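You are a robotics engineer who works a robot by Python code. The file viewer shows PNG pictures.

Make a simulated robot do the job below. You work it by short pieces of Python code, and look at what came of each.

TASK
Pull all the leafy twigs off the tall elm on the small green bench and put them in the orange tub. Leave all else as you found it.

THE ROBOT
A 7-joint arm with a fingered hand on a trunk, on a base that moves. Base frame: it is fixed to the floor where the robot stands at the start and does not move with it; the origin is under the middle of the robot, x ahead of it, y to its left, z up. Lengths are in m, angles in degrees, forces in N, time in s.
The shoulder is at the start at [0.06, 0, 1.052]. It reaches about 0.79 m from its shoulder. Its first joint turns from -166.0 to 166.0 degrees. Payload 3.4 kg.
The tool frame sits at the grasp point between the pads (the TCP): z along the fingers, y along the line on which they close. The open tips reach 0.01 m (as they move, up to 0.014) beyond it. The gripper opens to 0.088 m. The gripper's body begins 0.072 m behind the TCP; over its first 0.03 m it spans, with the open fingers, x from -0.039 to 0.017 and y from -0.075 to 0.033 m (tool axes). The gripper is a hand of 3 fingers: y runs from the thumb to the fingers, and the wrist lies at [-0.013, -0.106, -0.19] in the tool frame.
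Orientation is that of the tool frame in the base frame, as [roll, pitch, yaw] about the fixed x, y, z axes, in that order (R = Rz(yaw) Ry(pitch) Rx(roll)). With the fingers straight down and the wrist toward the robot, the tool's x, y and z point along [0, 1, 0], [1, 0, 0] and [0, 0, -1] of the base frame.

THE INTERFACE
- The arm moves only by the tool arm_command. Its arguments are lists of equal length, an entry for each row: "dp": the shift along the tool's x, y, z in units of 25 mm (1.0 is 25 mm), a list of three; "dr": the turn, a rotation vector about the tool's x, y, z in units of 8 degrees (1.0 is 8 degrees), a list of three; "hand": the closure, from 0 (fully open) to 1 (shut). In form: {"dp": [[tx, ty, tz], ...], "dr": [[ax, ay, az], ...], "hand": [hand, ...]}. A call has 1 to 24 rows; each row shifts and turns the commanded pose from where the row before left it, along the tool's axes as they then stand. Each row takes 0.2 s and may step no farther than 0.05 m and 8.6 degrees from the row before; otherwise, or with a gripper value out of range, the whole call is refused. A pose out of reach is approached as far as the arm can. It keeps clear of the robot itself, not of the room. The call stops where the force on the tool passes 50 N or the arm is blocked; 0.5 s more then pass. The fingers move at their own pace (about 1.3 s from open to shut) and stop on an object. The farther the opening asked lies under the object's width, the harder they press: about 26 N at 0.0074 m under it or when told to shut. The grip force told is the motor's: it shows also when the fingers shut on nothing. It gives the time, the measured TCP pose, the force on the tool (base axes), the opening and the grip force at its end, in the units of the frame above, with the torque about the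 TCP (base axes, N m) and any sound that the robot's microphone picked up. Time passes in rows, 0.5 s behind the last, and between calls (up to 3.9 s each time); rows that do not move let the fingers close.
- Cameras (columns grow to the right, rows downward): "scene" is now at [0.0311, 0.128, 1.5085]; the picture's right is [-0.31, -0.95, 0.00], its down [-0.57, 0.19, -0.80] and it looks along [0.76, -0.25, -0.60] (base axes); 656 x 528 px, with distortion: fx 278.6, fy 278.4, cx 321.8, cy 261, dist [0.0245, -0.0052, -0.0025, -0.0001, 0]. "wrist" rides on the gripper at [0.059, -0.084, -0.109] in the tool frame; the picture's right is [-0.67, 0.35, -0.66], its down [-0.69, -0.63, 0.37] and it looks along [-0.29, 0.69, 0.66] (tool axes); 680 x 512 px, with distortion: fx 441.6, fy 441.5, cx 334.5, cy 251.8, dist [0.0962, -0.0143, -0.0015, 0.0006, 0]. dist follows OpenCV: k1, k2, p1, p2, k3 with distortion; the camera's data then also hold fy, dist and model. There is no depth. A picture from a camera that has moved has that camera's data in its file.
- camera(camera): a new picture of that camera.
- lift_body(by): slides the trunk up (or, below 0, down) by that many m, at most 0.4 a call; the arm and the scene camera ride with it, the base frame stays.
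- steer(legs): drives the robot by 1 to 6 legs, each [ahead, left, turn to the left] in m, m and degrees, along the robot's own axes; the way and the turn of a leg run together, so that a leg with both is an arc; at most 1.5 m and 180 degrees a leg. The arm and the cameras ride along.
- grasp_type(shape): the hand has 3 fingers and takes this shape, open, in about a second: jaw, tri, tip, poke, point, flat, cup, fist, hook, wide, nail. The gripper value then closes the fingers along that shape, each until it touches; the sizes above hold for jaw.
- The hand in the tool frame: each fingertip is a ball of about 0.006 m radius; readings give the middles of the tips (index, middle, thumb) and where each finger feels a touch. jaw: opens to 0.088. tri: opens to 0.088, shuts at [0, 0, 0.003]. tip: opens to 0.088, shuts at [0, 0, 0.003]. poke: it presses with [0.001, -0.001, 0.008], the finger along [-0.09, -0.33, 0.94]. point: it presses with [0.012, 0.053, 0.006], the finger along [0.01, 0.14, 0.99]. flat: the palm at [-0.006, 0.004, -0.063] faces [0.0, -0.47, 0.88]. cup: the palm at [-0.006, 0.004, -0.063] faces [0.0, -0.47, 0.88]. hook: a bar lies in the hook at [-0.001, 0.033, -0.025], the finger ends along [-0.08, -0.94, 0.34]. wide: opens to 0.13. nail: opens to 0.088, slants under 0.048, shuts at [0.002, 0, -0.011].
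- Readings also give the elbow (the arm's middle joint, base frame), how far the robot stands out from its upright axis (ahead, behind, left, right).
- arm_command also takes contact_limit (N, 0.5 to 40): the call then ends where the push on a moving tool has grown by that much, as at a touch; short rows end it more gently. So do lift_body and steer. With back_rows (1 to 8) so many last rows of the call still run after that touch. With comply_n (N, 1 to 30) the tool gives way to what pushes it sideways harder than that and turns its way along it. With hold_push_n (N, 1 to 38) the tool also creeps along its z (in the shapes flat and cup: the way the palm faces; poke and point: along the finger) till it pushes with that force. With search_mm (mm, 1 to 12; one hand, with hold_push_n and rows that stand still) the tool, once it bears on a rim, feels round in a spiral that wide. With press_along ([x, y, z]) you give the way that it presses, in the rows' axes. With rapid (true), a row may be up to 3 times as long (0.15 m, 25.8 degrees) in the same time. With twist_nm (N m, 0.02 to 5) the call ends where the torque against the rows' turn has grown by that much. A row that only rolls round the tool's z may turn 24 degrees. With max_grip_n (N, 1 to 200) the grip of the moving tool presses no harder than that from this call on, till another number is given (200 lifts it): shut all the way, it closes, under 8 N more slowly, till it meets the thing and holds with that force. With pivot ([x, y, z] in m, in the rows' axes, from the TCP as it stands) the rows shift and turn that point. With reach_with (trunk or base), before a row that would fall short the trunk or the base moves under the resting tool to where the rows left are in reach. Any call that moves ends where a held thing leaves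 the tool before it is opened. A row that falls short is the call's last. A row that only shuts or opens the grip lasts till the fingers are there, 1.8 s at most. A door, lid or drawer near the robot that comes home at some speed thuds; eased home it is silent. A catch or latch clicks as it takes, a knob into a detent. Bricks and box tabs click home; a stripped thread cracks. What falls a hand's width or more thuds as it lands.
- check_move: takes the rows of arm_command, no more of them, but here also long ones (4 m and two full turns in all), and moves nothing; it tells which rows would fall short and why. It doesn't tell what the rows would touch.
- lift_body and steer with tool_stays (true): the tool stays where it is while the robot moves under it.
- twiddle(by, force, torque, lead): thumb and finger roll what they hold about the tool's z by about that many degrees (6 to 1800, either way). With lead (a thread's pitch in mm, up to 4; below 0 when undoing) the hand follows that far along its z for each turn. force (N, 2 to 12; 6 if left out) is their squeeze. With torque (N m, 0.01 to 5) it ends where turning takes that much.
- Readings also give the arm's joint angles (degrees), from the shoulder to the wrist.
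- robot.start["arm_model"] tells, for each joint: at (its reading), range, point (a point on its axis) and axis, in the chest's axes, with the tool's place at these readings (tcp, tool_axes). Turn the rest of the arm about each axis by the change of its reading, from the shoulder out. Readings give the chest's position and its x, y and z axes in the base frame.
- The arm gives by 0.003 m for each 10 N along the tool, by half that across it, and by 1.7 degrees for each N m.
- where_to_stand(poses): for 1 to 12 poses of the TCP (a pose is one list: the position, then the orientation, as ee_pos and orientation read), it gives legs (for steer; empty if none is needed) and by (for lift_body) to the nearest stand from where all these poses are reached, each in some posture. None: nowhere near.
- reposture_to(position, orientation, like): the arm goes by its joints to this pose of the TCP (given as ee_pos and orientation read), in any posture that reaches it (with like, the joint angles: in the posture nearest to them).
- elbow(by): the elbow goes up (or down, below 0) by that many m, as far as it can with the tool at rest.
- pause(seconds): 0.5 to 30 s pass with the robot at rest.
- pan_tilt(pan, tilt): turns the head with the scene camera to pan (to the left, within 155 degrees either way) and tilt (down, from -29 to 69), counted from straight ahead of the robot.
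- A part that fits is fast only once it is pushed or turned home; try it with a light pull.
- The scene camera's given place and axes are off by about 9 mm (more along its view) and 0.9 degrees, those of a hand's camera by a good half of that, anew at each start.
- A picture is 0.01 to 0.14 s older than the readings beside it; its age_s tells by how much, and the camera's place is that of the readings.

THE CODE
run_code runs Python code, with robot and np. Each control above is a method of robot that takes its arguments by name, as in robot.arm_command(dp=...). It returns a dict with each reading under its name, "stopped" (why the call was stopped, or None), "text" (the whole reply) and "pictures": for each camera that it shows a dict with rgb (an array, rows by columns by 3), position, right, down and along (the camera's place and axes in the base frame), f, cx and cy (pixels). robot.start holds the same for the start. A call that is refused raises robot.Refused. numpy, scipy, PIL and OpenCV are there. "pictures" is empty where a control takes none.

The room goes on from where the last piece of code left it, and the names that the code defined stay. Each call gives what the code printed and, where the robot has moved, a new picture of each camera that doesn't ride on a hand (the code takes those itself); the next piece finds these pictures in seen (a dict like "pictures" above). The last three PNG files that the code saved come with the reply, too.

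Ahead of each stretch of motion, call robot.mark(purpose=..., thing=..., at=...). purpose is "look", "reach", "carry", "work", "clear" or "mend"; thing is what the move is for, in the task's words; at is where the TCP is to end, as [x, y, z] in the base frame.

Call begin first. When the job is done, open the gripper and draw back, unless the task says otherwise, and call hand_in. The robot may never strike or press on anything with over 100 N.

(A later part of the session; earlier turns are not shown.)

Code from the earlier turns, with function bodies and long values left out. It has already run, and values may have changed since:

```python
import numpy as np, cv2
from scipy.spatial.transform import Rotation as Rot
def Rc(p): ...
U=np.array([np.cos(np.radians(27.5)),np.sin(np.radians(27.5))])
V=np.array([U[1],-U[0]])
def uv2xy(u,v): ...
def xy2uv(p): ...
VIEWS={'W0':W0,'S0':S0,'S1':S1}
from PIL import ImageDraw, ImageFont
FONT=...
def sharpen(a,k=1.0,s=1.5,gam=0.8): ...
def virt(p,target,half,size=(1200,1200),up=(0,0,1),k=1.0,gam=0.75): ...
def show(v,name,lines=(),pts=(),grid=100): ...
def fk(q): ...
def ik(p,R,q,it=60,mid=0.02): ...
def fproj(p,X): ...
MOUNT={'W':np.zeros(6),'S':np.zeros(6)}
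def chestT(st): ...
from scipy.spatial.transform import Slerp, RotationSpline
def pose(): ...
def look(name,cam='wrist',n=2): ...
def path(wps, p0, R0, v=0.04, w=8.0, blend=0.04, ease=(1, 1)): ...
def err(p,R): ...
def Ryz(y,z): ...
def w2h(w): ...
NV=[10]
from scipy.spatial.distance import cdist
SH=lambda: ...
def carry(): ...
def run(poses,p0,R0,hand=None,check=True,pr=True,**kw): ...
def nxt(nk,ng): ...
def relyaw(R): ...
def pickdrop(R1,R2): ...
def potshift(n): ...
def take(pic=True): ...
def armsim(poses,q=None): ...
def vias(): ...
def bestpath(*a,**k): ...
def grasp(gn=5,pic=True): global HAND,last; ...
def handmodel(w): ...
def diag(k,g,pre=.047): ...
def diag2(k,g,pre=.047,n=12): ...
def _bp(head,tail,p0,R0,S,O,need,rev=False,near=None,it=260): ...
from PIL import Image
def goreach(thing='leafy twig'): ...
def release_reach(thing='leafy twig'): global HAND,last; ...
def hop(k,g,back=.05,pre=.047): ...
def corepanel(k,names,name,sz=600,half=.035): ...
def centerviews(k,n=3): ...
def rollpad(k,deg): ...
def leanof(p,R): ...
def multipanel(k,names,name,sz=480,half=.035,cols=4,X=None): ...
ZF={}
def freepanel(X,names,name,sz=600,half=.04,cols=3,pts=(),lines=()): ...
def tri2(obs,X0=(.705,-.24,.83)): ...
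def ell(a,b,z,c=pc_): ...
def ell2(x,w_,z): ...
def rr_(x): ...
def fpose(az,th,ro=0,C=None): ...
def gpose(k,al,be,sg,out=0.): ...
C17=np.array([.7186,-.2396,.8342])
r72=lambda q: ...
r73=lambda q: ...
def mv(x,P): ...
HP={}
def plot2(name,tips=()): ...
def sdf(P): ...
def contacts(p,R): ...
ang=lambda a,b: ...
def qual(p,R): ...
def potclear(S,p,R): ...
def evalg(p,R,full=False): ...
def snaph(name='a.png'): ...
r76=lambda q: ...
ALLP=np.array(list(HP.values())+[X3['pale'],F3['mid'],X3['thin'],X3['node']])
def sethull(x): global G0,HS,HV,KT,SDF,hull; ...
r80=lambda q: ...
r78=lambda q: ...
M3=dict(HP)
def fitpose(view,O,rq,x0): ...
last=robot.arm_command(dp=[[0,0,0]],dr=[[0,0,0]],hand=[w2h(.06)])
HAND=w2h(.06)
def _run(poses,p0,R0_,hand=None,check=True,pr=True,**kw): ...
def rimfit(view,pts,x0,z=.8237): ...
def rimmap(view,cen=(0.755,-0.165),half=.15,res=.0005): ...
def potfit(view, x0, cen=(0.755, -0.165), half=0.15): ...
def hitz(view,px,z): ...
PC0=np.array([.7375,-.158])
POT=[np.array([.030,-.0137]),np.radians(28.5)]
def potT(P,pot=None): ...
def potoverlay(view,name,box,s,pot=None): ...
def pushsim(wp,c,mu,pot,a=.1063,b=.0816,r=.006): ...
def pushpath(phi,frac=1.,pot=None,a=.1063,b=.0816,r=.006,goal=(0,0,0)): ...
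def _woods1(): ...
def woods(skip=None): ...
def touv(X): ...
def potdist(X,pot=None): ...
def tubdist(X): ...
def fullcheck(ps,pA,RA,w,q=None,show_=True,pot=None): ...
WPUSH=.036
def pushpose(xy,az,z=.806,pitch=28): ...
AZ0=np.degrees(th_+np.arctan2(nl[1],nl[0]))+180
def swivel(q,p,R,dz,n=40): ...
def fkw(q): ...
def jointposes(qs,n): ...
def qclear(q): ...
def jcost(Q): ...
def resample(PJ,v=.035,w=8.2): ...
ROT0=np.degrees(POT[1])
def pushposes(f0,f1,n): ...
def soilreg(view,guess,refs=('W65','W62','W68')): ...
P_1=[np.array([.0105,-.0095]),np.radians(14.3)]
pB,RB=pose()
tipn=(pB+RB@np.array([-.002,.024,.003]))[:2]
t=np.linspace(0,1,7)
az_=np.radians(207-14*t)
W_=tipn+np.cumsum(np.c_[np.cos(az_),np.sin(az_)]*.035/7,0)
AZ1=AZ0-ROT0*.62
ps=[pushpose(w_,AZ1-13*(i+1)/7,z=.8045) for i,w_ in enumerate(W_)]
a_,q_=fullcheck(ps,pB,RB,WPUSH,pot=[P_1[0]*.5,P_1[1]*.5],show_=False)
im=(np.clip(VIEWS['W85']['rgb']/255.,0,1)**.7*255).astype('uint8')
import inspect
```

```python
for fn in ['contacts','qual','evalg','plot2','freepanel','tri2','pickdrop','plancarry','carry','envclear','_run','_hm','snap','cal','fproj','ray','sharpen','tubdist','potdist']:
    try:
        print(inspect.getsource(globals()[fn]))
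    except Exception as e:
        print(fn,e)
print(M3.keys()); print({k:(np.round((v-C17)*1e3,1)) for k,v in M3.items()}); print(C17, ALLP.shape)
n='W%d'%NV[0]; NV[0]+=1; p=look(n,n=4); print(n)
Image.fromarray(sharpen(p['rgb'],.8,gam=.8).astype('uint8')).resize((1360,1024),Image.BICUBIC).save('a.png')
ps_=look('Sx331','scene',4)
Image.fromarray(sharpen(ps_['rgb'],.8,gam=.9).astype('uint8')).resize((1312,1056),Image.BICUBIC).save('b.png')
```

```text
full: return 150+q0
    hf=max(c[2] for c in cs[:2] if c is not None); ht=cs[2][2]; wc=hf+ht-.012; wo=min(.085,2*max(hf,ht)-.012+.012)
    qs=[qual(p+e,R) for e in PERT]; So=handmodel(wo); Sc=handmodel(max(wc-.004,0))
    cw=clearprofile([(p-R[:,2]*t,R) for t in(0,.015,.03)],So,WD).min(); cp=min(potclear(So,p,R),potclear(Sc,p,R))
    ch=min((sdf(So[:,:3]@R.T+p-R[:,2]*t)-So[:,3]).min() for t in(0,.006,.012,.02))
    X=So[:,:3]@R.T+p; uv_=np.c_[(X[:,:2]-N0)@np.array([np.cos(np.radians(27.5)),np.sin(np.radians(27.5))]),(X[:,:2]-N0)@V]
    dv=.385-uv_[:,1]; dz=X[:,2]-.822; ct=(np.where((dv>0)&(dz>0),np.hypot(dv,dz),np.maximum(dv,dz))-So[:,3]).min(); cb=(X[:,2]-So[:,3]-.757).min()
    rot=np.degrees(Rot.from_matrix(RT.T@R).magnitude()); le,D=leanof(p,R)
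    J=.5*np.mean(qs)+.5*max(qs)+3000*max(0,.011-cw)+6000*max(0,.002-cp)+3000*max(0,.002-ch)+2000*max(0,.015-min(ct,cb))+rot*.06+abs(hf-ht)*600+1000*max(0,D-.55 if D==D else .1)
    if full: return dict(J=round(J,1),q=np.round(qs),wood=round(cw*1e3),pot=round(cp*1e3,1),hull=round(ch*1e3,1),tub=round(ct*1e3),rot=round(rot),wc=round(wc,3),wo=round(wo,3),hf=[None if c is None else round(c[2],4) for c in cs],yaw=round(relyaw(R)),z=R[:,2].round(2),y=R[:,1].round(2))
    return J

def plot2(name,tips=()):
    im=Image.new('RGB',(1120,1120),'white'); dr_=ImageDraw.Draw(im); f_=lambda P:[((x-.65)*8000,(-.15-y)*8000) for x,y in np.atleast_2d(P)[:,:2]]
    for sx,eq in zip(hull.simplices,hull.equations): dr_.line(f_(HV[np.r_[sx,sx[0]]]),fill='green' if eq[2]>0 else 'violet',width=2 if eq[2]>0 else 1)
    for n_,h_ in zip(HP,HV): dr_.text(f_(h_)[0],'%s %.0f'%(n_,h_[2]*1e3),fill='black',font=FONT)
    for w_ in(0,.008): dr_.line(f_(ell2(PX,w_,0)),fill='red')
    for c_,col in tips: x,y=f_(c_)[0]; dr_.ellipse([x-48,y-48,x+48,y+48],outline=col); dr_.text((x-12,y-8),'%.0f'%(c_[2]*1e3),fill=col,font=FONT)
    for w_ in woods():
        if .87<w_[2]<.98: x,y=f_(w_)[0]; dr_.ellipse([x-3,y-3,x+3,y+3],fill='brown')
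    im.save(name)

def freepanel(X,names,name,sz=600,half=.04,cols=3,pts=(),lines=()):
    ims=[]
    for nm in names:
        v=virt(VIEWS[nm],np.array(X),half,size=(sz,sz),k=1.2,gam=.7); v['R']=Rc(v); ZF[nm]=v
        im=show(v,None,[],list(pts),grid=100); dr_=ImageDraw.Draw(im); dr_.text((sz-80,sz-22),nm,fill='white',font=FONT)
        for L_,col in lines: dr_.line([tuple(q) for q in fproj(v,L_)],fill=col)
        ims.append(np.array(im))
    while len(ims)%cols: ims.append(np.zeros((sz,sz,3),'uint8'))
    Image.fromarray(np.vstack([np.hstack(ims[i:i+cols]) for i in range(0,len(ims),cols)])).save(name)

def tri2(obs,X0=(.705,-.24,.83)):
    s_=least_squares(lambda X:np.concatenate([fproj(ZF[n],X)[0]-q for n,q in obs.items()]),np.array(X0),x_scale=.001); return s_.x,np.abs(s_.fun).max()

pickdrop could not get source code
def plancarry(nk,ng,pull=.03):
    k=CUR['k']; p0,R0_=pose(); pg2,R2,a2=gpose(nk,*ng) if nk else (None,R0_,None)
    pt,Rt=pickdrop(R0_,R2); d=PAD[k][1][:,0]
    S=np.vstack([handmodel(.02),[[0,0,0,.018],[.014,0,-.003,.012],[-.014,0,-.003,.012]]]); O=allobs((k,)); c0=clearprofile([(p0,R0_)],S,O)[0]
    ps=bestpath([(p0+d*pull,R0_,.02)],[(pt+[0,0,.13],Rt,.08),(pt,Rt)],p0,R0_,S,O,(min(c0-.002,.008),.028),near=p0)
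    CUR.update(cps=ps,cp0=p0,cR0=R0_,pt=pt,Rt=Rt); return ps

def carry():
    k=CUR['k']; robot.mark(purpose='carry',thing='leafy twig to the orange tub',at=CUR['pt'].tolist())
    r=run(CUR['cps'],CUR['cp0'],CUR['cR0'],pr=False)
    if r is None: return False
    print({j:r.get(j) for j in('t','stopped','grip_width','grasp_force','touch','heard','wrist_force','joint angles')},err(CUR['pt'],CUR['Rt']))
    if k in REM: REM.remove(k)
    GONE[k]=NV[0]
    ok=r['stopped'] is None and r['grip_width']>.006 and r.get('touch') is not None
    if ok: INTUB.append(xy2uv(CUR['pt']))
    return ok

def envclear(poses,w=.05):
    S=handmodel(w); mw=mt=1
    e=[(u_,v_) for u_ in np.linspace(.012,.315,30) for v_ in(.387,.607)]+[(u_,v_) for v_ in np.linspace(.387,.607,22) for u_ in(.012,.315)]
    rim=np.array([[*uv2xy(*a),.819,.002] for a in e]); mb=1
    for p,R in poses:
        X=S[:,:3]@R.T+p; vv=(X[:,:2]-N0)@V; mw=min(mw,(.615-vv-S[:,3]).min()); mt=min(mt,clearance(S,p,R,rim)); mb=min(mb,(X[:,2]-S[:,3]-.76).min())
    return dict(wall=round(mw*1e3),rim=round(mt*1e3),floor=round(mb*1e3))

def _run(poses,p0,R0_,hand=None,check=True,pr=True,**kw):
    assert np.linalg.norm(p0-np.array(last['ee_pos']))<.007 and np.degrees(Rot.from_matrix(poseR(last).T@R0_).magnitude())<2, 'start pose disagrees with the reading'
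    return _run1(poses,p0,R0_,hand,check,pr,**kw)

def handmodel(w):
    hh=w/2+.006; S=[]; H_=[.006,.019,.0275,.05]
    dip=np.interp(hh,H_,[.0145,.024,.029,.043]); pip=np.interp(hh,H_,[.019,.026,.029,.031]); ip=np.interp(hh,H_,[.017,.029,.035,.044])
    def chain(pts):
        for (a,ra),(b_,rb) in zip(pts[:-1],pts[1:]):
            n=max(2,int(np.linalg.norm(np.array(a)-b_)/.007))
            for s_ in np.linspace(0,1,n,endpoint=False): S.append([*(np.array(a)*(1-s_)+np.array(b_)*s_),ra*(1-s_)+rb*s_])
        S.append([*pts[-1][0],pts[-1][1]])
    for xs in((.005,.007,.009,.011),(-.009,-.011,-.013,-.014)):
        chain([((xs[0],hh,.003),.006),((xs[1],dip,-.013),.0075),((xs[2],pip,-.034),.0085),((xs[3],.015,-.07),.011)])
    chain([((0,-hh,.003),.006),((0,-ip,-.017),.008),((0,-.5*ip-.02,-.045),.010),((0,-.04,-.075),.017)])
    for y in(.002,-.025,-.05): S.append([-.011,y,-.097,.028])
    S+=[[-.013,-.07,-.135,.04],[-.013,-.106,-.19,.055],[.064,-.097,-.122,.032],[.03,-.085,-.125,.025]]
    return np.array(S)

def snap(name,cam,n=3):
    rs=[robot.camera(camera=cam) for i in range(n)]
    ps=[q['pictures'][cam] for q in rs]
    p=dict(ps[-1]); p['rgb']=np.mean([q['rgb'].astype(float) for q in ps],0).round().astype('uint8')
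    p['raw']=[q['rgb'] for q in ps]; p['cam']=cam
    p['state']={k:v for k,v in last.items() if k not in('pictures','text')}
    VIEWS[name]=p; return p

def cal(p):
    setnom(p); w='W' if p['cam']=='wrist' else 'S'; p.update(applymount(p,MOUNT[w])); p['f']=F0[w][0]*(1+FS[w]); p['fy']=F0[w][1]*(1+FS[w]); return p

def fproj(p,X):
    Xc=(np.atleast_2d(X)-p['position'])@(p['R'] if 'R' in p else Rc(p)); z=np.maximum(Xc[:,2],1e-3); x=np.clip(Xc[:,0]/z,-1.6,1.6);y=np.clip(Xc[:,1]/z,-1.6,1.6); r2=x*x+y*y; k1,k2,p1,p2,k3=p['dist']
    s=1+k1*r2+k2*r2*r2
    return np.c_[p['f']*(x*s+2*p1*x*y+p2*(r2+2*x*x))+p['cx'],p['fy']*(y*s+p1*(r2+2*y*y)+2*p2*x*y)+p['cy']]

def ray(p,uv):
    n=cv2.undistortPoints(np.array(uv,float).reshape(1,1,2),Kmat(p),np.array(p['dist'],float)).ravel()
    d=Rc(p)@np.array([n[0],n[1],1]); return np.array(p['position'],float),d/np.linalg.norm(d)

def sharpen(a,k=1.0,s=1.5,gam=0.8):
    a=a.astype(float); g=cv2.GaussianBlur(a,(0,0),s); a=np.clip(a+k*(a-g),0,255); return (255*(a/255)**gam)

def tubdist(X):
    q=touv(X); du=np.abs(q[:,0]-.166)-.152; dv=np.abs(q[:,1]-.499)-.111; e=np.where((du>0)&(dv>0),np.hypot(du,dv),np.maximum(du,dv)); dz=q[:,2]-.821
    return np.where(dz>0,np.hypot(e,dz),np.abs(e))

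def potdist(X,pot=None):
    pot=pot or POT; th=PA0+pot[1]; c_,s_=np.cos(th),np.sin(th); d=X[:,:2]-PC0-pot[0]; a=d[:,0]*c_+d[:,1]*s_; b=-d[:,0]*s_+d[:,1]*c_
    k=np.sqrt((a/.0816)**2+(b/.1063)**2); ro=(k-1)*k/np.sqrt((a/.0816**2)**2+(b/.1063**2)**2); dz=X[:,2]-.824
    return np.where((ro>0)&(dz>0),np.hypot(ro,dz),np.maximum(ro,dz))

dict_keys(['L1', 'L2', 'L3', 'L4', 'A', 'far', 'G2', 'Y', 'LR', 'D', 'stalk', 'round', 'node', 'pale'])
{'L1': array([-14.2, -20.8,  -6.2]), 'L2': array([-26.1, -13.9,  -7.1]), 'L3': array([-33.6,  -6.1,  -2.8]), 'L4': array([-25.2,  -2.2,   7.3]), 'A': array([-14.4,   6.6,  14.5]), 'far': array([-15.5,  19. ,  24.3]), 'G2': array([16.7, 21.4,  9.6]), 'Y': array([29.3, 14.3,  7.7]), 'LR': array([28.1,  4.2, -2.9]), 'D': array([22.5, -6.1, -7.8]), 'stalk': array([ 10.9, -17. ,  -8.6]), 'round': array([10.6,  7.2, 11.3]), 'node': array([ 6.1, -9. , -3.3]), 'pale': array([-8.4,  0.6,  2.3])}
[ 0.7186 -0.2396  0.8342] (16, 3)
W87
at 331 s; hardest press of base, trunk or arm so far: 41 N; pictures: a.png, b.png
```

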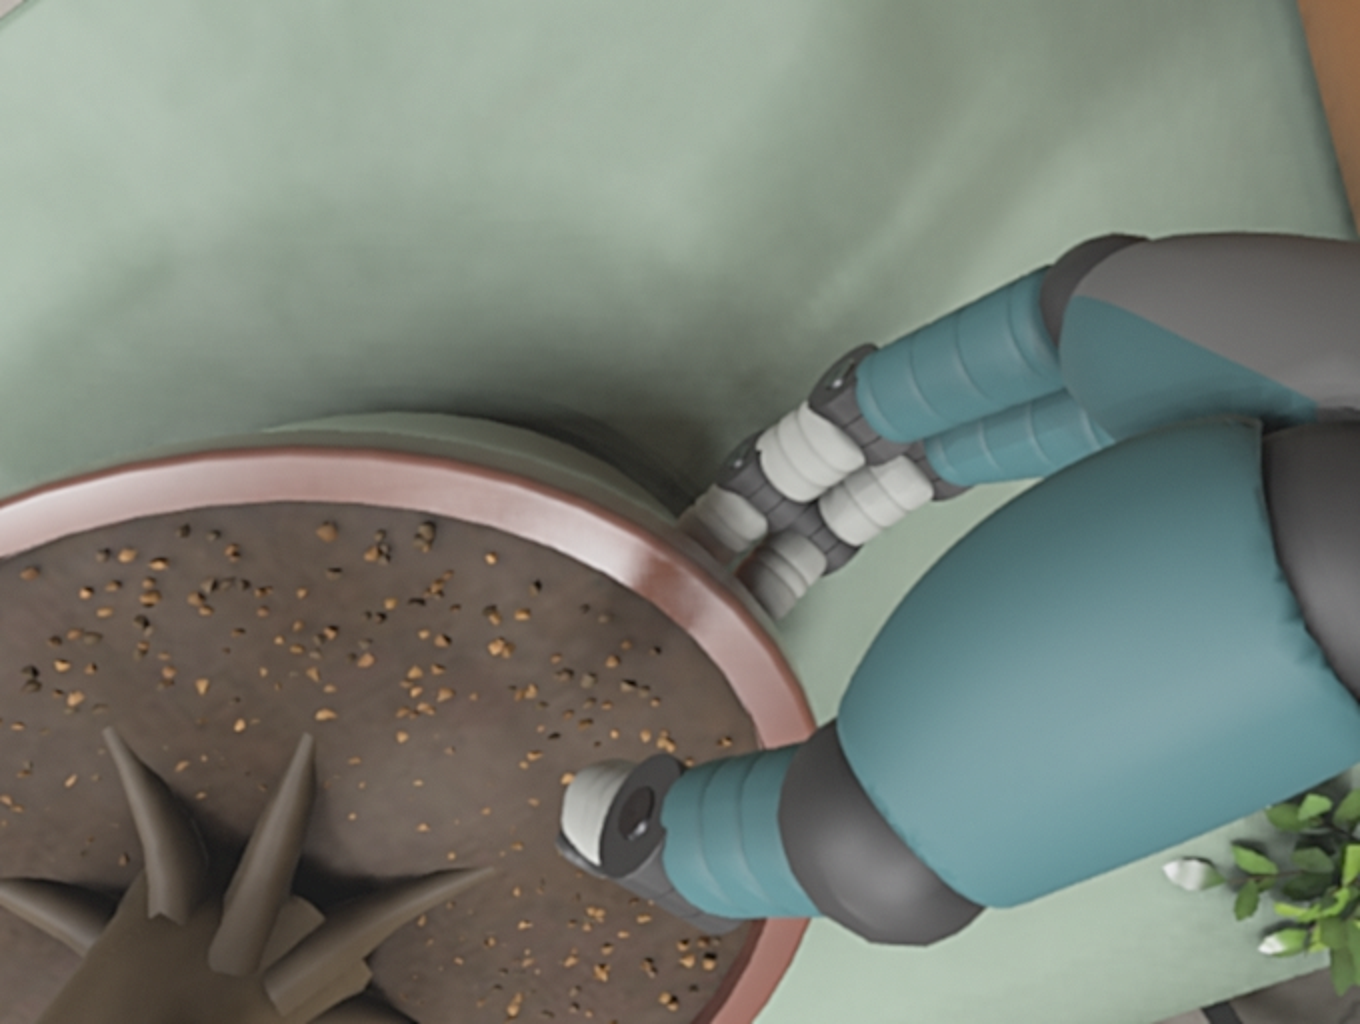

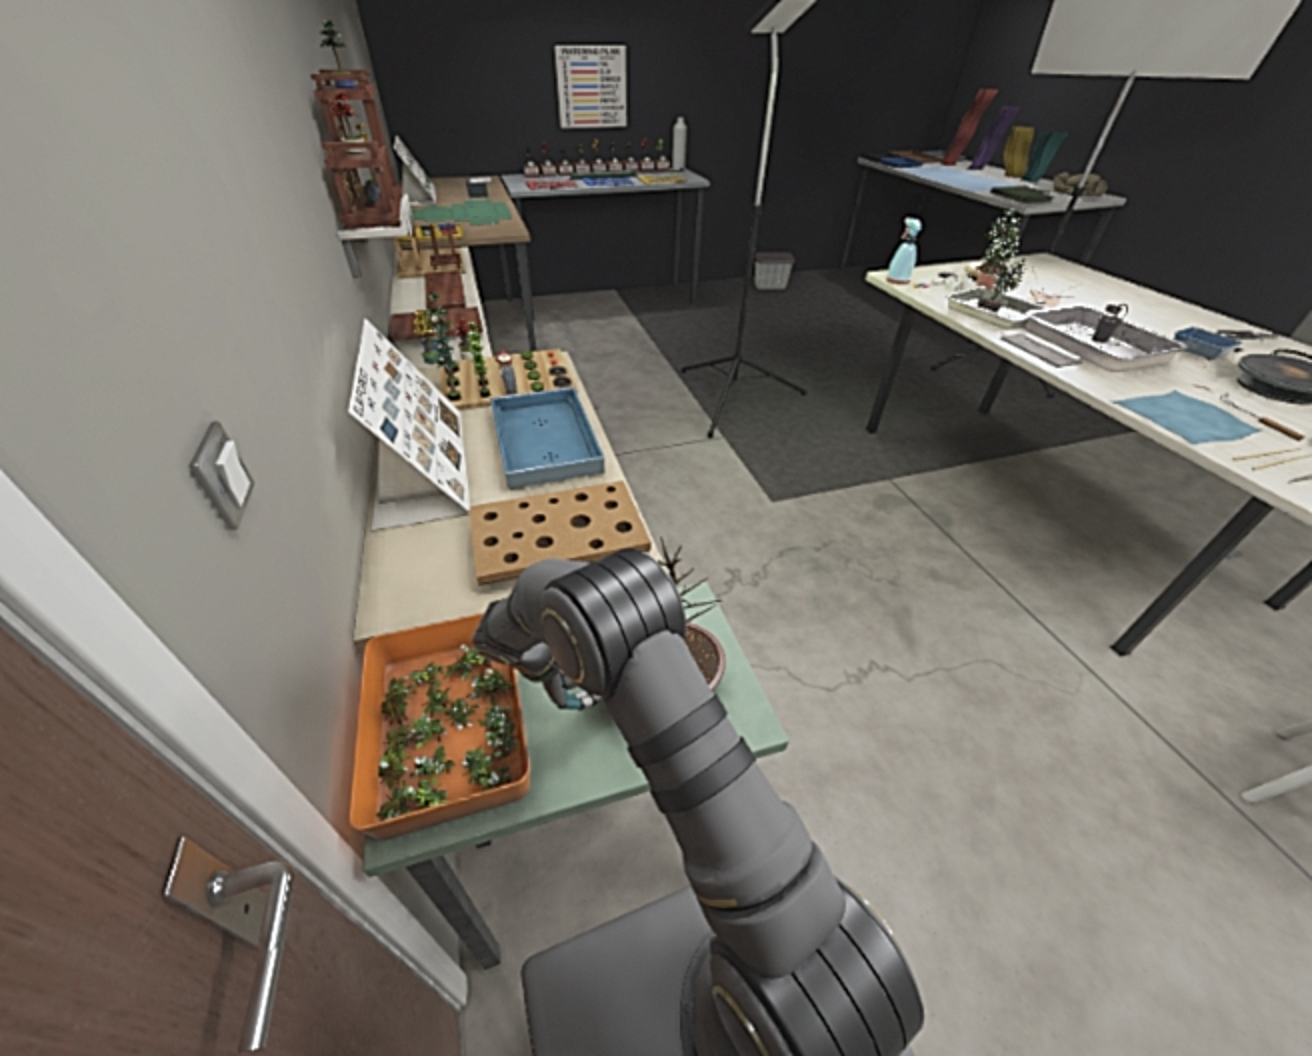

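```python
XT=np.array([.68,-.385,.768])
vis=[]
for nm,v_ in VIEWS.items():
    try:
        q_=fproj(v_,XT)[0]
        if nm.startswith('W') and int(nm[1:].split('_')[0])>=70:
            print(nm,q_.round(),np.round(v_['position'],3),v_['state'].get('t'), round(np.linalg.norm(v_['position']-XT),3))
    except Exception as e: pass
print([k for k in VIEWS if k.startswith('S')][-10:])
print(last['joint angles'],last.get('touch'),last['wrist_force'],last['elbow'] if 'elbow' in last else None, list(last.keys()))
```

```text
W70 [523. 547.] [ 0.808 -0.147  1.19 ] 292.2 0.501
W71 [523. 547.] [ 0.808 -0.147  1.19 ] 292.9 0.501
W72 [126. -95.] [ 0.834 -0.339  0.904] 301.1 0.211
W73 [ 180. -241.] [ 0.825 -0.314  0.87 ] 303.3 0.191
W74 [ 179. -242.] [ 0.825 -0.314  0.87 ] 304.3 0.191
W75 [ 179. -242.] [ 0.825 -0.314  0.87 ] 304.3 0.191
W76 [-200. -574.] [ 0.795 -0.329  0.86 ] 307.0 0.158
W77 [-412. -555.] [ 0.787 -0.323  0.855] 308.3 0.151
W78 [-411. -555.] [ 0.787 -0.323  0.854] 310.7 0.151
W79 [-411. -555.] [ 0.787 -0.323  0.854] 312.1 0.151
W80 [-411. -555.] [ 0.787 -0.323  0.854] 312.1 0.151
W81 [-411. -555.] [ 0.787 -0.323  0.854] 313.3 0.151
W82 [-479.  312.] [ 0.876 -0.403  0.855] 317.4 0.215
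W83 [43. -0.] [ 0.884 -0.41   0.895] 319.6 0.242
W84 [424. 630.] [ 0.938 -0.187  0.94 ] 324.5 0.368
W85 [578. 537.] [ 0.889 -0.213  0.939] 329.4 0.32
W86 [650. 439.] [ 0.861 -0.243  0.939] 331.5 0.287
W87 [650. 439.] [ 0.861 -0.243  0.939] 331.5 0.287
['S6', 'S7', 'S17', 'S18', 'S19', 'S20', 'S21', 'S22', 'S23', 'Sx331']
[-13.6, 52.2, 5.4, 90.4, -40.0, 49.3, -51.2] [None, [-0.0078, 0.0233, 0.0092], None] [4.4, -3.5, -0.6] [0.9866, -0.1681, 1.2351] ['stopped', 'text', 't', 'ee_pos', 'orientation', 'wrist_force', 'torque', 'grip_width', 'grasp_force', 'shape', 'fingertips', 'touch', 'joint angles', 'elbow', "joints allow a turn about the tool's z of", 'trunk travel left (down, up)', 'robot x, y, heading', 'stands out', 'chest position', 'chest axes', 'head pan, tilt', 'hardest press of base, trunk or arm so far', 'stops so far', 'pictures']
at 331 s; hardest press of base, trunk or arm so far: 41 N; pictures: none, as the robot has not moved
```

```python
p=look('W87',n=8)
im=Image.fromarray(sharpen(p['rgb'],1.0,s=1.2,gam=.7).astype('uint8')).crop((570,380,680,512)).resize((990,1188),Image.BICUBIC); im.save('a.png')
# earlier labelled views
for nm,v_ in VIEWS.items():
    if nm.startswith('W') and 52<=int(nm[1:].split('_')[0])<=70:
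        print(nm,fproj(v_,C17)[0].round(),np.round(v_['position'],3),v_['state'].get('t'), round(np.linalg.norm(v_['position']-C17),3))
print(PC0,xy2uv(PC0),POT)
W_=woods(); print(touv(W_[:,:3]).min(0),touv(W_[:,:3]).max(0))
print(last['stands out'],last['trunk travel left (down, up)'],last['robot x, y, heading'], xy2uv(last['robot x, y, heading']))
```

```text
W52 [275. 117.] [ 0.793 -0.274  1.054] 224.9 0.234
W53 [239. 313.] [ 0.87  -0.347  1.028] 227.1 0.268
W54 [295. 270.] [ 0.841 -0.301  1.018] 229.8 0.229
W55 [296. 270.] [ 0.84  -0.301  1.018] 231.7 0.229
W56 [264. 318.] [ 0.936 -0.278  1.056] 239.2 0.313
W57 [309. 302.] [ 0.9   -0.248  1.04 ] 241.8 0.274
W58 [308. 301.] [ 0.9   -0.248  1.04 ] 243.9 0.274
W59 [311. 263.] [ 0.873 -0.321  1.111] 251.5 0.327
W60 [357. 237.] [ 0.853 -0.282  1.099] 253.8 0.3
W61 [357. 237.] [ 0.853 -0.282  1.099] 255.8 0.3
W62 [328. 317.] [ 0.913 -0.227  1.143] 264.0 0.365
W63 [344. 257.] [ 0.889 -0.187  1.12 ] 266.4 0.337
W64 [345. 255.] [ 0.888 -0.186  1.122] 268.1 0.338
W65 [373. 373.] [ 0.96  -0.189  1.088] 275.3 0.354
W66 [428. 351.] [ 0.915 -0.163  1.082] 277.9 0.325
W67 [428. 351.] [ 0.915 -0.163  1.082] 280.0 0.325
W68 [363. 451.] [ 0.847 -0.162  1.217] 288.0 0.411
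W69 [406. 436.] [ 0.808 -0.147  1.19 ] 290.4 0.378
W70 [406. 436.] [ 0.808 -0.147  1.19 ] 292.2 0.378
[ 0.7375 -0.158 ] [0.1928 0.1657] [array([-0.005 , -0.0037]), np.float64(0.05061454830783556)]
[0.128  0.0771 0.82  ] [0.2567 0.275  1.0802]
[0.536, 0.268, 0.27, 0.279] [-0.576, 0.014] [1.1944, 0.0245, -149.2] [0.6823 0.2148]
at 331 s; hardest press of base, trunk or arm so far: 41 N; pictures: a.png
```

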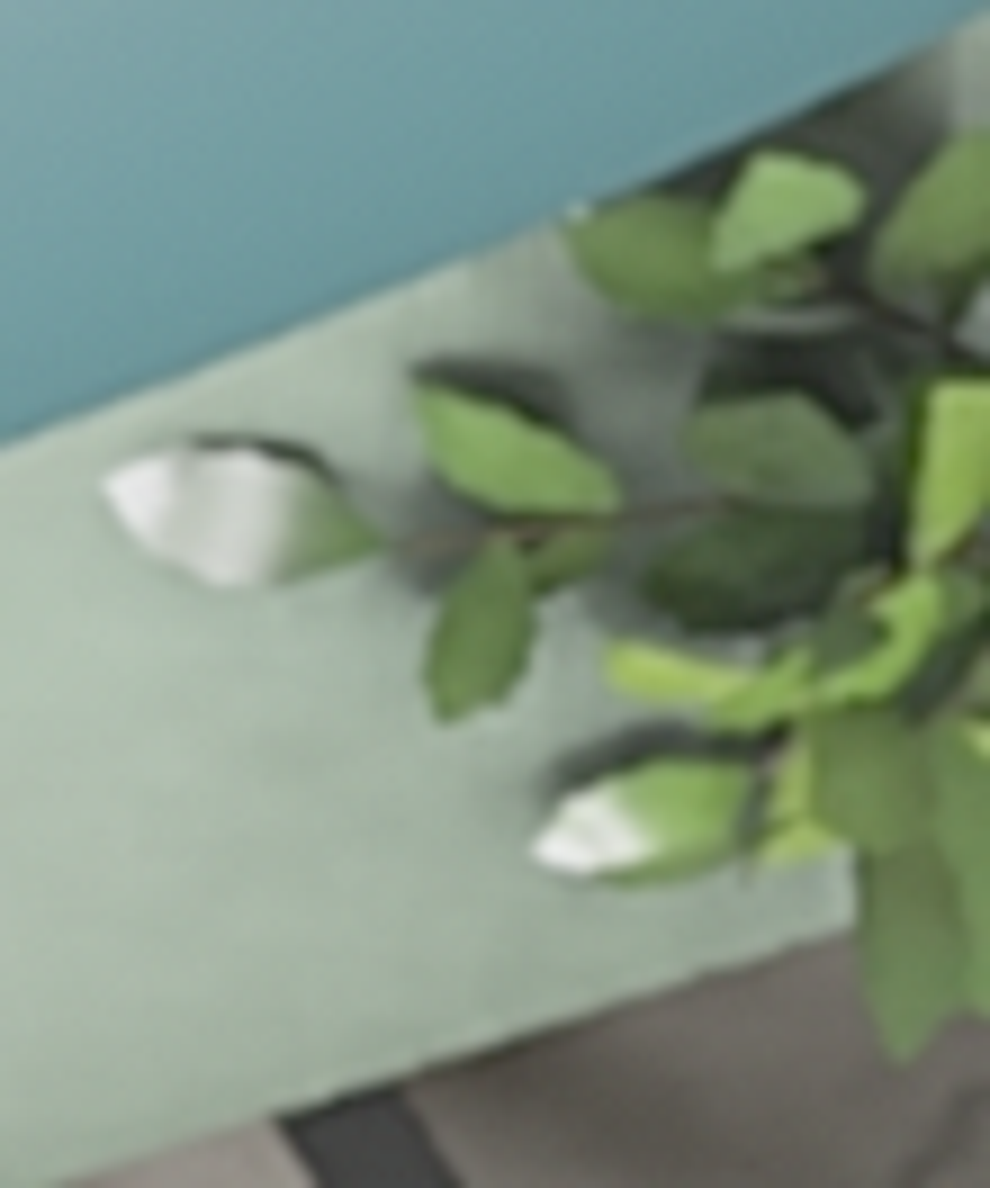

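```python
rq_=lambda q:np.array([570+q[0]/9-.5,380+q[1]/9-.5])
for nm,q,z in [('tip',(105,480),.759),('leafbase',(385,540),.761),('shoot',(740,505),.765),('tip2',(535,855),.760),('edge1',(100,1170),.757),('edge2',(850,930),.757)]:
    X=hitz('W87',rq_(q),z); print(nm,X.round(4),xy2uv(X).round(4))
```

```text
tip [ 0.6749 -0.3588  0.759 ] [0.0445 0.3149]
leafbase [ 0.6723 -0.373   0.761 ] [0.0357 0.3264]
shoot [ 0.6789 -0.3878  0.765 ] [0.0346 0.3425]
tip2 [ 0.6472 -0.3855  0.76  ] [0.0076 0.3258]
edge1 [ 0.6174 -0.3666  0.757 ] [-0.0101  0.2953]
edge2 [ 0.6376 -0.4063  0.757 ] [-0.0105  0.3399]
at 331 s; hardest press of base, trunk or arm so far: 41 N; pictures: none, as the robot has not moved
```

```python
U3=np.r_[U,0]; V3=np.r_[V,0]; Z3=np.array([0,0,1.])
def bpose(C,yang,lean,tilt=0):
    # yang: direction of tool y in the bench frame (deg from +u toward +v); lean: about y, + = hand leans toward the robot; tilt: about x, + = thumb higher
    y=np.cos(np.radians(yang))*U3+np.sin(np.radians(yang))*V3; sx=np.cross(y,Z3); sx=sx*np.sign(sx@U3+1e-9)
    back=np.cos(np.radians(lean))*Z3+np.sin(np.radians(lean))*sx
    t=np.radians(tilt); y,back=np.cos(t)*y-np.sin(t)*back,np.cos(t)*back+np.sin(t)*y
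    R=Ryz(y,-back); return np.array(C)-R@np.array([-.001,0,.003]),R
TW=np.r_[uv2xy(.03,.352),.764]
def posecheck(p,R,w,shift=np.zeros(3),ntry=25,seed=0):
    c_,A=chestT(last); c_=c_+shift; S=handmodel(w); WD_=woods(); out=[]; rg=np.random.default_rng(seed); q00=np.radians(last['joint angles'])
    for i in range(ntry):
        q,e=ik(A.T@(p-c_),A.T@R,q00+rg.normal(size=7)*np.array([.4,.3,.6,.3,1,.5,1.2])*(i>0),mid=0,it=60)
        if e>.002: continue
        J=fk(q)[2]@A.T+c_; X=S[:,:3]@R.T+p
        Lk=np.vstack([np.linspace(J[3],J[5],14),np.linspace(J[1],J[3],8)]); rad=np.r_[np.linspace(.07,.05,14),np.full(8,.07)]; X2=np.vstack([X,Lk]); r2=np.r_[S[:,3],rad]
        out.append([(cdist(X2,WD_[:,:3])-r2[:,None]-WD_[None,:,3]).min()*1e3,(potdist(X2)-r2).min()*1e3,(tubdist(X2)-r2).min()*1e3,(.60-touv(X2)[:,1]-r2).min()*1e3,np.degrees(np.abs(q-q00).max()),*np.degrees(q),*(touv(J[3:4])[0]*1e3)])
    return np.array(out)
for yang in(90,110,70,-90,-70,-110):
  for lean in(0,12,24):
    for sh in(0,.06):
        p_,R_=bpose(TW,yang,lean); D=np.linalg.norm(p_-R_@np.array([.013,.106,.19])-(SH()-sh*U3))
        o=posecheck(p_,R_,.06,-sh*U3,8) if D<.575 else []
        print(yang,lean,sh,'D %.3f'%D, o[np.argmin(o[:,4])].round().astype(int) if len(o) else None)
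```

```text
90 0 0 D 0.624 None
90 0 0.06 D 0.566 [ -35   42   -6  196   55   10   88   29   36    9   61 -100  302  207 1082]
90 12 0 D 0.585 None
90 12 0.06 D 0.527 [ -51   19   -6  196   49   25   83   46   61  -12   38 -100  312  148 1110]
90 24 0 D 0.550 [ -55   -4   -6  196   56   23   92   54   48  -18   36 -107  369  163 1076]
90 24 0.06 D 0.493 [ -57   -4   -6  196   49   34   84   53   76  -25   22 -100  325  111 1111]
110 0 0 D 0.588 None
110 0 0.06 D 0.530 [ -52   41   -6  196   37   21   81   39   60   -3   36  -80  308  163 1119]
110 12 0 D 0.553 [ -48   24   -7  195   44   14   85   35   47    1   32  -87  362  195 1099]
110 12 0.06 D 0.495 [ -44   24   -7  195   37   24   75   38   75   -4   18  -85  314  152 1146]
110 24 0 D 0.522 [ -46    7   -8  195   37   21   82   42   64  -20   13  -79  367  166 1116]
110 24 0.06 D 0.465 [ -48    7   -8  195   49   25   72   38   86  -62    0  -33  318  147 1159]
70 0 0 D 0.659 None
70 0 0.06 D 0.601 None
70 12 0 D 0.622 None
70 12 0.06 D 0.564 [ -47   29   -6  196   61   20   97   65   38  -32   65 -112  309  177 1056]
70 24 0 D 0.588 None
70 24 0.06 D 0.531 [ -55    0   -6  197   72   30   90   56   60  -19   45 -123  318  130 1085]
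-90 0 0 D 0.645 None
-90 0 0.06 D 0.591 None
-90 12 0 D 0.611 None
-90 12 0.06 D 0.558 [  89  100   -8   87  160  -45  114 -107   42   80   80  109  380  382 1005]
-90 24 0 D 0.582 None
-90 24 0.06 D 0.530 [108  86 -10  87 163 -59 117 -98  60  75  67 112 424 413 989]
-70 0 0 D 0.678 None
-70 0 0.06 D 0.623 None
-70 12 0 D 0.650 None
-70 12 0.06 D 0.597 None
-70 24 0 D 0.628 None
-70 24 0.06 D 0.576 None
-110 0 0 D 0.609 None
-110 0 0.06 D 0.556 [  88  113  -10   97  135  -46  111 -100   44   75   75   84  378  386 1015]
-110 12 0 D 0.572 [  72   94   -9  111  149  -34  109 -102   26   71   66   98  405  344 1025]
-110 12 0.06 D 0.519 [  98   94   -9  111  133  -59  114  -94   65   80   62   82  423  418 1000]
-110 24 0 D 0.540 [  85   76   -6  122  144  -51  114  -95   54   77   50   93  454  395 1001]
-110 24 0.06 D 0.489 [ 94  76  -6  95 135 -68 114 -87  78  83  48  83 457 435 993]
at 331 s; hardest press of base, trunk or arm so far: 41 N; pictures: none, as the robot has not moved
```

```python
def bpose2(C,yang,side=0,tilt=0):
    # side: lean about y, + = hand leans toward the tub (+v)
    y=np.cos(np.radians(yang))*U3+np.sin(np.radians(yang))*V3; sx=np.cross(y,Z3); sx=sx*np.sign(sx@V3+1e-9)
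    back=np.cos(np.radians(side))*Z3+np.sin(np.radians(side))*sx
    t=np.radians(tilt); y,back=np.cos(t)*y-np.sin(t)*back,np.cos(t)*back+np.sin(t)*y
    R=Ryz(y,-back); return np.array(C)-R@np.array([-.001,0,.003]),R
for uv_ in((.03,.35),(.09,.335),(.14,.33)):
  for yang in(150,165,180,195,210,225):
    p_,R_=bpose2(np.r_[uv2xy(*uv_),.764],yang); D=np.linalg.norm(p_-R_@np.array([.013,.106,.19])-SH())
    o=posecheck(p_,R_,.07,ntry=10)
    print(uv_,yang,'D %.3f'%D, o[np.argmin(o[:,4])].round().astype(int) if len(o) else None, o[np.argmax(o[:,0])].round().astype(int) if len(o) else None)
print(xy2uv(SH()),SH())
```

```text
(0.03, 0.35) 150 D 0.533 [ -28   68    7  210   35    9   77   23   59   -8   15  -29  363  212 1133] [  -9   68    7  210  121  -17   77  -25   59   81   28  -77  374  300 1132]
(0.03, 0.35) 165 D 0.523 [   1   71   12  180   43   -4   72    4   63    3    8  -10  368  260 1152] [  14   71   12  180  115  -21   75  -24   63   75   17  -58  381  315 1142]
(0.03, 0.35) 180 D 0.522 [  28   79   17  153   60  -21   73  -19   64   20   10    5  383  319 1147] [  29   79   17  153   83  -25   75  -26   64   43   12  -11  388  332 1141]
(0.03, 0.35) 195 D 0.530 [  50   91   14  130   76  -35   81  -41   60   36   19   23  404  366 1116] [  50   91   14  130   96  -39   86  -52   60   56   23   13  413  379 1100]
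(0.03, 0.35) 210 D 0.545 [  68  103    5  113   98  -39   90  -55   52   37   33   47  413  378 1083] [  68  103    5  113   98  -39   90  -55   52   37   33   47  413  378 1083]
(0.03, 0.35) 225 D 0.565 [  71  111   -3  103  115  -37  105  -88   35   64   56   64  411  359 1033] [  73  111   -3  103  122  -34   96  -59   35   29   49   71  402  356 1060]
(0.09, 0.335) 150 D 0.474 [ -24   32   15  225   47   15   66   24   83  -11    2  -26  375  186 1182] [ -22   32   15  208  127  -24   67  -28   83  -74  -30   76  392  322 1177]
(0.09, 0.335) 165 D 0.465 [ -24   37   26  195   53   -2   61    6   86    1   -4  -10  380  247 1199] [ -24   37   26  195   53   -2   61    6   86   -4   -4   -4  380  249 1199]
(0.09, 0.335) 180 D 0.463 [  -5   45   32  168   60  -20   62  -13   87   20   -3    0  395  311 1197] [  -5   45   32  168   75  -21   62  -15   87   -1   -3   23  397  317 1196]
(0.09, 0.335) 195 D 0.471 [  22   55   29  145   71  -38   68  -33   84   31    5   20  421  374 1172] [  22   55   29  145  100  -35   67  -29   84   -1    5   49  416  364 1178]
(0.09, 0.335) 210 D 0.486 [  49   64   19  108   93  -52   83  -55   79   53   23   31  453  422 1116] [  49   64   19  128  121  -40   71  -34   79   -4   17   70  425  384 1160]
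(0.09, 0.335) 225 D 0.506 [  75   64   11  112  113  -51   86  -56   71   36   34   61  449  418 1103] [  75   64   11  118  137  -40   75  -34   71   -6   31   86  422  386 1145]
(0.14, 0.33) 150 D 0.427 [ -29   19   20  230   56   18   60   25   99   -2   -7  -36  387  174 1208] [ -29   19   20  230   56   17   59   24   99   -8   -7  -29  387  177 1209]
(0.14, 0.33) 165 D 0.417 [ -16   25   31  200   62   -2   55    6  101   -1  -13   -7  392  247 1226] [ -16   25   31  200   62   -3   55    4  101   -5  -13   -2  393  252 1226]
(0.14, 0.33) 180 D 0.416 [   4   34   36  173   61  -19   55   -9  101   21  -12   -2  406  305 1225] [   4   34   36  173   75  -26   56  -17  101    0  -11   24  414  329 1220]
(0.14, 0.33) 195 D 0.424 [  26   40   33  150   73  -40   61  -30   99   27   -3   22  436  377 1202] [  26   40   33  147  100  -42   62  -32   99    2   -3   49  439  383 1199]
(0.14, 0.33) 210 D 0.439 [  46   40   24  104   87  -55   72  -46   95   40   12   36  468  426 1161] [  46   40   24  123  122  -49   67  -38   95   -1    9   71  453  407 1180]
(0.14, 0.33) 225 D 0.461 [  52   36   16   87  108  -60   81  -55   88   41   27   57  483  443 1124] [  52   36   16  120  139  -49   69  -38   88   -4   23   87  452  410 1169]
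[0.6241 0.2224] [ 1.1463 -0.009   1.1029]
at 331 s; hardest press of base, trunk or arm so far: 41 N; pictures: none, as the robot has not moved
```

```python
pA,RA=pose()
pH,RH=bpose2(np.r_[uv2xy(.035,.345),.845],198)
pb=pA-RA[:,2]*.035
sl_=Slerp([0,1],Rot.from_matrix([RA,RH]))
pm_=np.r_[uv2xy(.135,.325),.865]
psH=path([(pb,RA,.02),(pm_,sl_(.5).as_matrix(),.05),(pH,RH)],pA,RA,v=.025,w=7.5)
a_,qH=fullcheck(psH,pA,RA,.036)
a_,qH=fullcheck(psH,pA,RA,.08)
print(HAND,len(psH))
```

```text
rows 21 min mm wood/pot/tub/bench/wall/handle [ 29.  -2.  34.  39. 131. 188.] ikerr 0.0002
   [ 29  -2  35  39 159 198] [-14  52   6  90 -40  50 -51] [0.41 0.29 1.24]
   [ 45  27  38  55 135 192] [-16  51   7  87 -37  53 -47] [0.41 0.3  1.24]
   [ 45  40  38  63 146 211] [-15  51   6  83 -32  50 -37] [0.41 0.29 1.24]
   [ 46  49  41  72 159 213] [-14  51   4  81 -28  46 -25] [0.41 0.29 1.24]
   [ 53  56  42  80 172 218] [-14  50   1  79 -24  41 -12] [0.41 0.29 1.24]
   [ 67  66  43  84 165 231] [-15  51  -2  77 -21  36   2] [0.41 0.29 1.24]
   [ 79  82  44  84 152 237] [-18  54  -8  75 -18  30  18] [0.41 0.3  1.23]
   [ 80 102  45  83 140 223] [-23  57 -15  73 -14  25  35] [0.41 0.32 1.22]
   [ 81 121  37  82 132 207] [-27  61 -22  70 -11  23  50] [0.41 0.33 1.2 ]
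   [ 81 122  36  82 131 205] [-27  62 -23  69 -11  22  51] [0.41 0.33 1.2 ]
rows 21 min mm wood/pot/tub/bench/wall/handle [ 29.   8.  28.  19. 131. 188.] ikerr 0.0002
   [ 29   8  35  19 159 198] [-14  52   6  90 -40  50 -51] [0.41 0.29 1.24]
   [ 36  37  37  36 135 192] [-16  51   7  87 -37  53 -47] [0.41 0.3  1.24]
   [ 33  52  36  46 146 211] [-15  51   6  83 -32  50 -37] [0.41 0.29 1.24]
   [ 35  58  30  57 159 213] [-14  51   4  81 -28  46 -25] [0.41 0.29 1.24]
   [ 43  58  28  68 172 218] [-14  50   1  79 -24  41 -12] [0.41 0.29 1.24]
   [ 59  62  32  75 165 231] [-15  51  -2  77 -21  36   2] [0.41 0.29 1.24]
   [ 79  73  39  79 152 237] [-18  54  -8  75 -18  30  18] [0.41 0.3  1.23]
   [ 80  93  46  81 140 223] [-23  57 -15  73 -14  25  35] [0.41 0.32 1.22]
   [ 81 114  32  82 132 207] [-27  61 -22  70 -11  23  50] [0.41 0.33 1.2 ]
   [ 81 116  31  82 131 205] [-27  62 -23  69 -11  22  51] [0.41 0.33 1.2 ]
0.5789473684210527 21
at 331 s; hardest press of base, trunk or arm so far: 41 N; pictures: none, as the robot has not moved
```

```python
robot.mark(purpose='mend',thing='fallen leafy twig on the bench',at=pH.tolist())
n_=len(psH); hs=np.interp(np.arange(n_),[5,15],[HAND,w2h(.08)])
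r=run(psH,pA,RA,hand=hs)
print(err(pH,RH))
n='W%d'%NV[0]; NV[0]+=1; p=look(n,n=6); print(n)
Image.fromarray(sharpen(p['rgb'],.8,gam=.8).astype('uint8')).resize((1360,1024),Image.BICUBIC).save('a.png')
q_=fproj(p,TW)[0].round().astype(int); print(q_)
bx=(q_[0]-110,q_[1]-110,q_[0]+110,q_[1]+110); print(bx)
Image.fromarray(sharpen(p['rgb'],1.,s=1.2,gam=.7).astype('uint8')).crop(bx).resize((1100,1100),Image.BICUBIC).save('b.png')
```

```text
{'t': 336.3, 'ee_pos': [0.6797, -0.3884, 0.8479], 'orientation': [179.8, 0.1, -80.7], 'wrist_force': [1.5, 0.1, -0.8], 'torque': [0.0, -0.02, 0.05], 'grip_width': 0.0814, 'grasp_force': 0.0, 'fingertips': [[0.0054, 0.0469, 0.0038], [-0.0091, 0.0472, 0.0037], [0.0006, -0.0469, 0.0022]], 'joint angles': [-27.5, 62.0, -23.5, 69.6, -9.9, 22.1, 51.1], 'elbow': [1.0041, -0.2106, 1.1967], "joints allow a turn about the tool's z of": [40.0, -90.0], 'hardest press of base, trunk or arm so far': '41 N', 'stops so far': 1}
(array([-3. , -0.5,  1. ]), array([-0.2, -0.1,  0.2]))
W88
[195 360]
(np.int64(85), np.int64(250), np.int64(305), np.int64(470))
at 336 s; hardest press of base, trunk or arm so far: 41 N; pictures: scene, a.png, b.png
```

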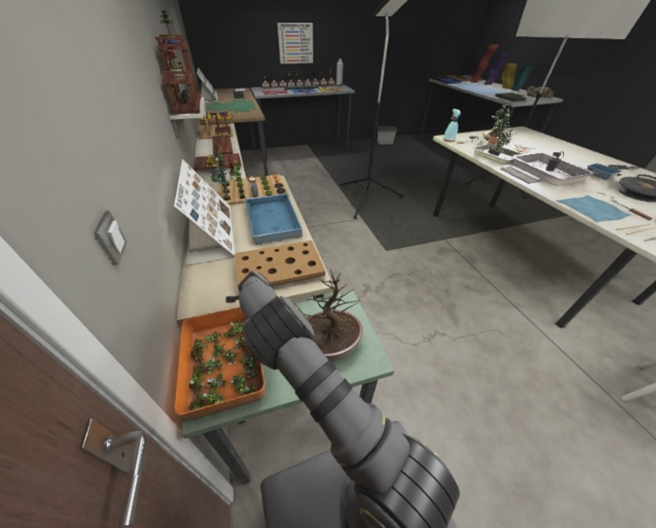

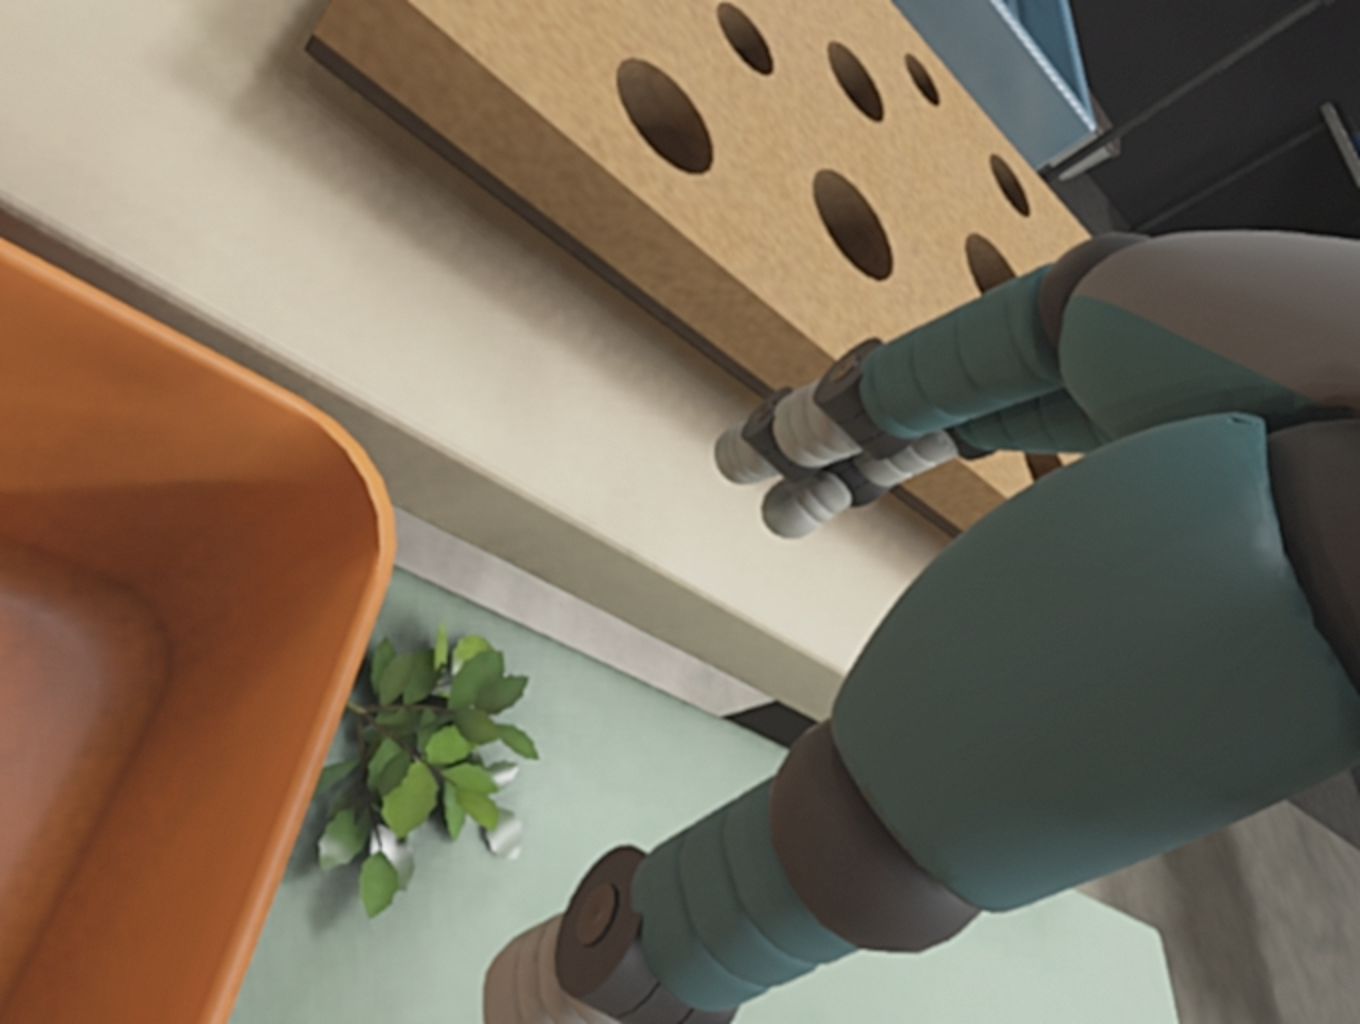

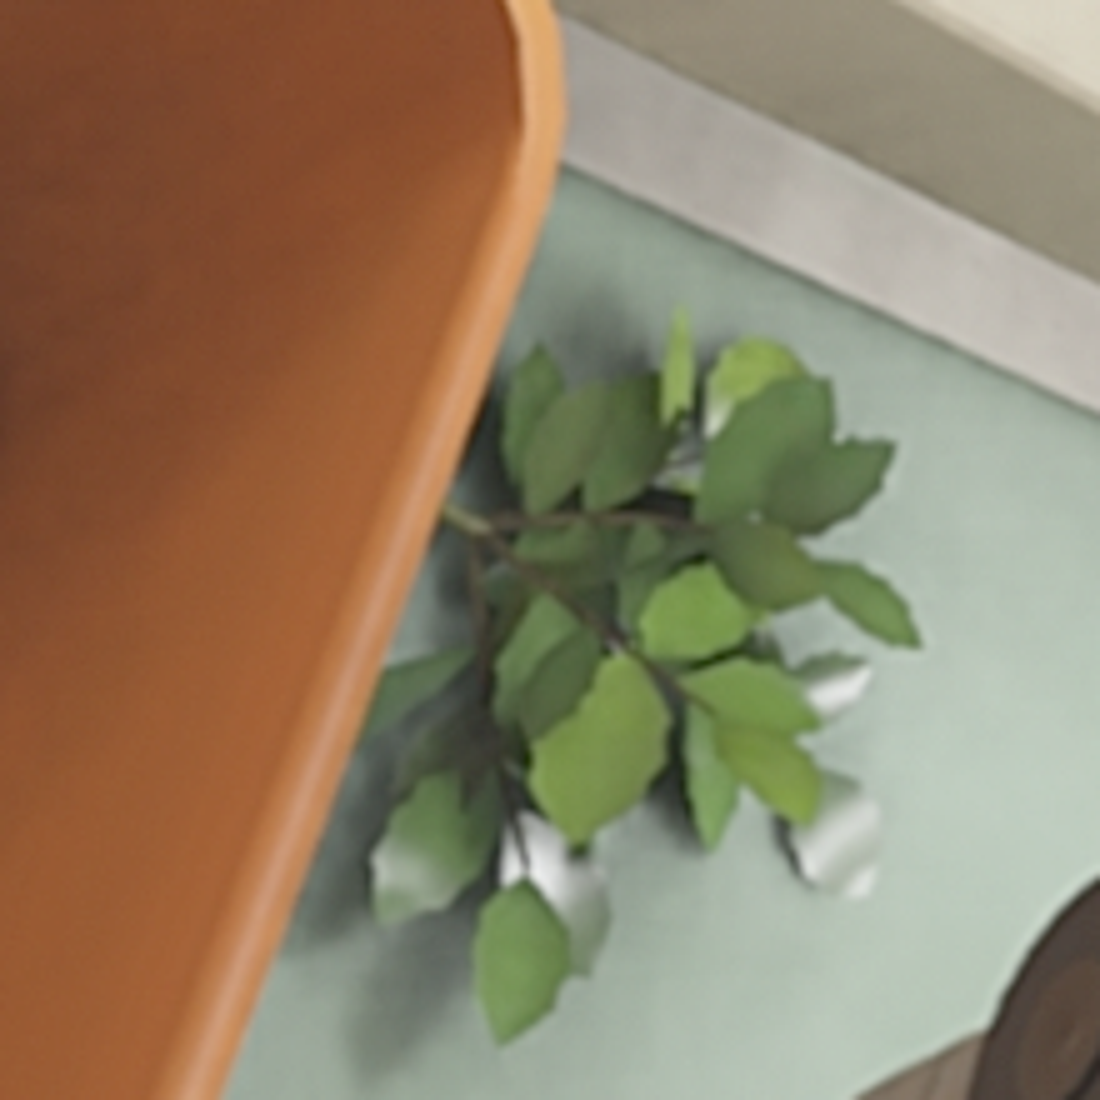

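```python
def panel(X,names,name,sz=700,half=.045,cols=2,lab=None):
    ims=[]
    for nm in names:
        v=virt(VIEWS[nm],np.array(X[nm] if isinstance(X,dict) else X),half,size=(sz,sz),k=1.2,gam=.7); v['R']=Rc(v); ZF[nm]=v
        im=show(v,None,[],[],grid=100); dr_=ImageDraw.Draw(im); dr_.text((sz-80,sz-22),nm,fill='white',font=FONT)
        if lab and nm in lab:
            for k_,P_ in lab[nm].items():
                q=fproj(v,P_)[0]; dr_.ellipse([q[0]-3,q[1]-3,q[0]+3,q[1]+3],outline='red'); dr_.text((q[0]+4,q[1]-4),k_,fill='yellow',font=FONT)
        ims.append(np.array(im))
    while len(ims)%cols: ims.append(np.zeros((sz,sz,3),'uint8'))
    Image.fromarray(np.vstack([np.hstack(ims[i:i+cols]) for i in range(0,len(ims),cols)])).save(name)
panel(C17,['W52','W53','W54','W55'],'a.png',lab={k:M3 for k in ['W52','W53','W54','W55']})
panel(TW+[0,0,.004],['W88','W87'],'b.png',sz=800)
print({k:np.round((v-C17)*1e3,1) for k,v in HP.items()})
```

```text
{'L1': array([-14.2, -20.8,  -6.2]), 'L2': array([-26.1, -13.9,  -7.1]), 'L3': array([-33.6,  -6.1,  -2.8]), 'L4': array([-25.2,  -2.2,   7.3]), 'A': array([-14.4,   6.6,  14.5]), 'far': array([-15.5,  19. ,  24.3]), 'G2': array([16.7, 21.4,  9.6]), 'Y': array([29.3, 14.3,  7.7]), 'LR': array([28.1,  4.2, -2.9]), 'D': array([22.5, -6.1, -7.8]), 'stalk': array([ 10.9, -17. ,  -8.6]), 'round': array([10.6,  7.2, 11.3])}
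at 336 s; hardest press of base, trunk or arm so far: 41 N; pictures: a.png, b.png
```

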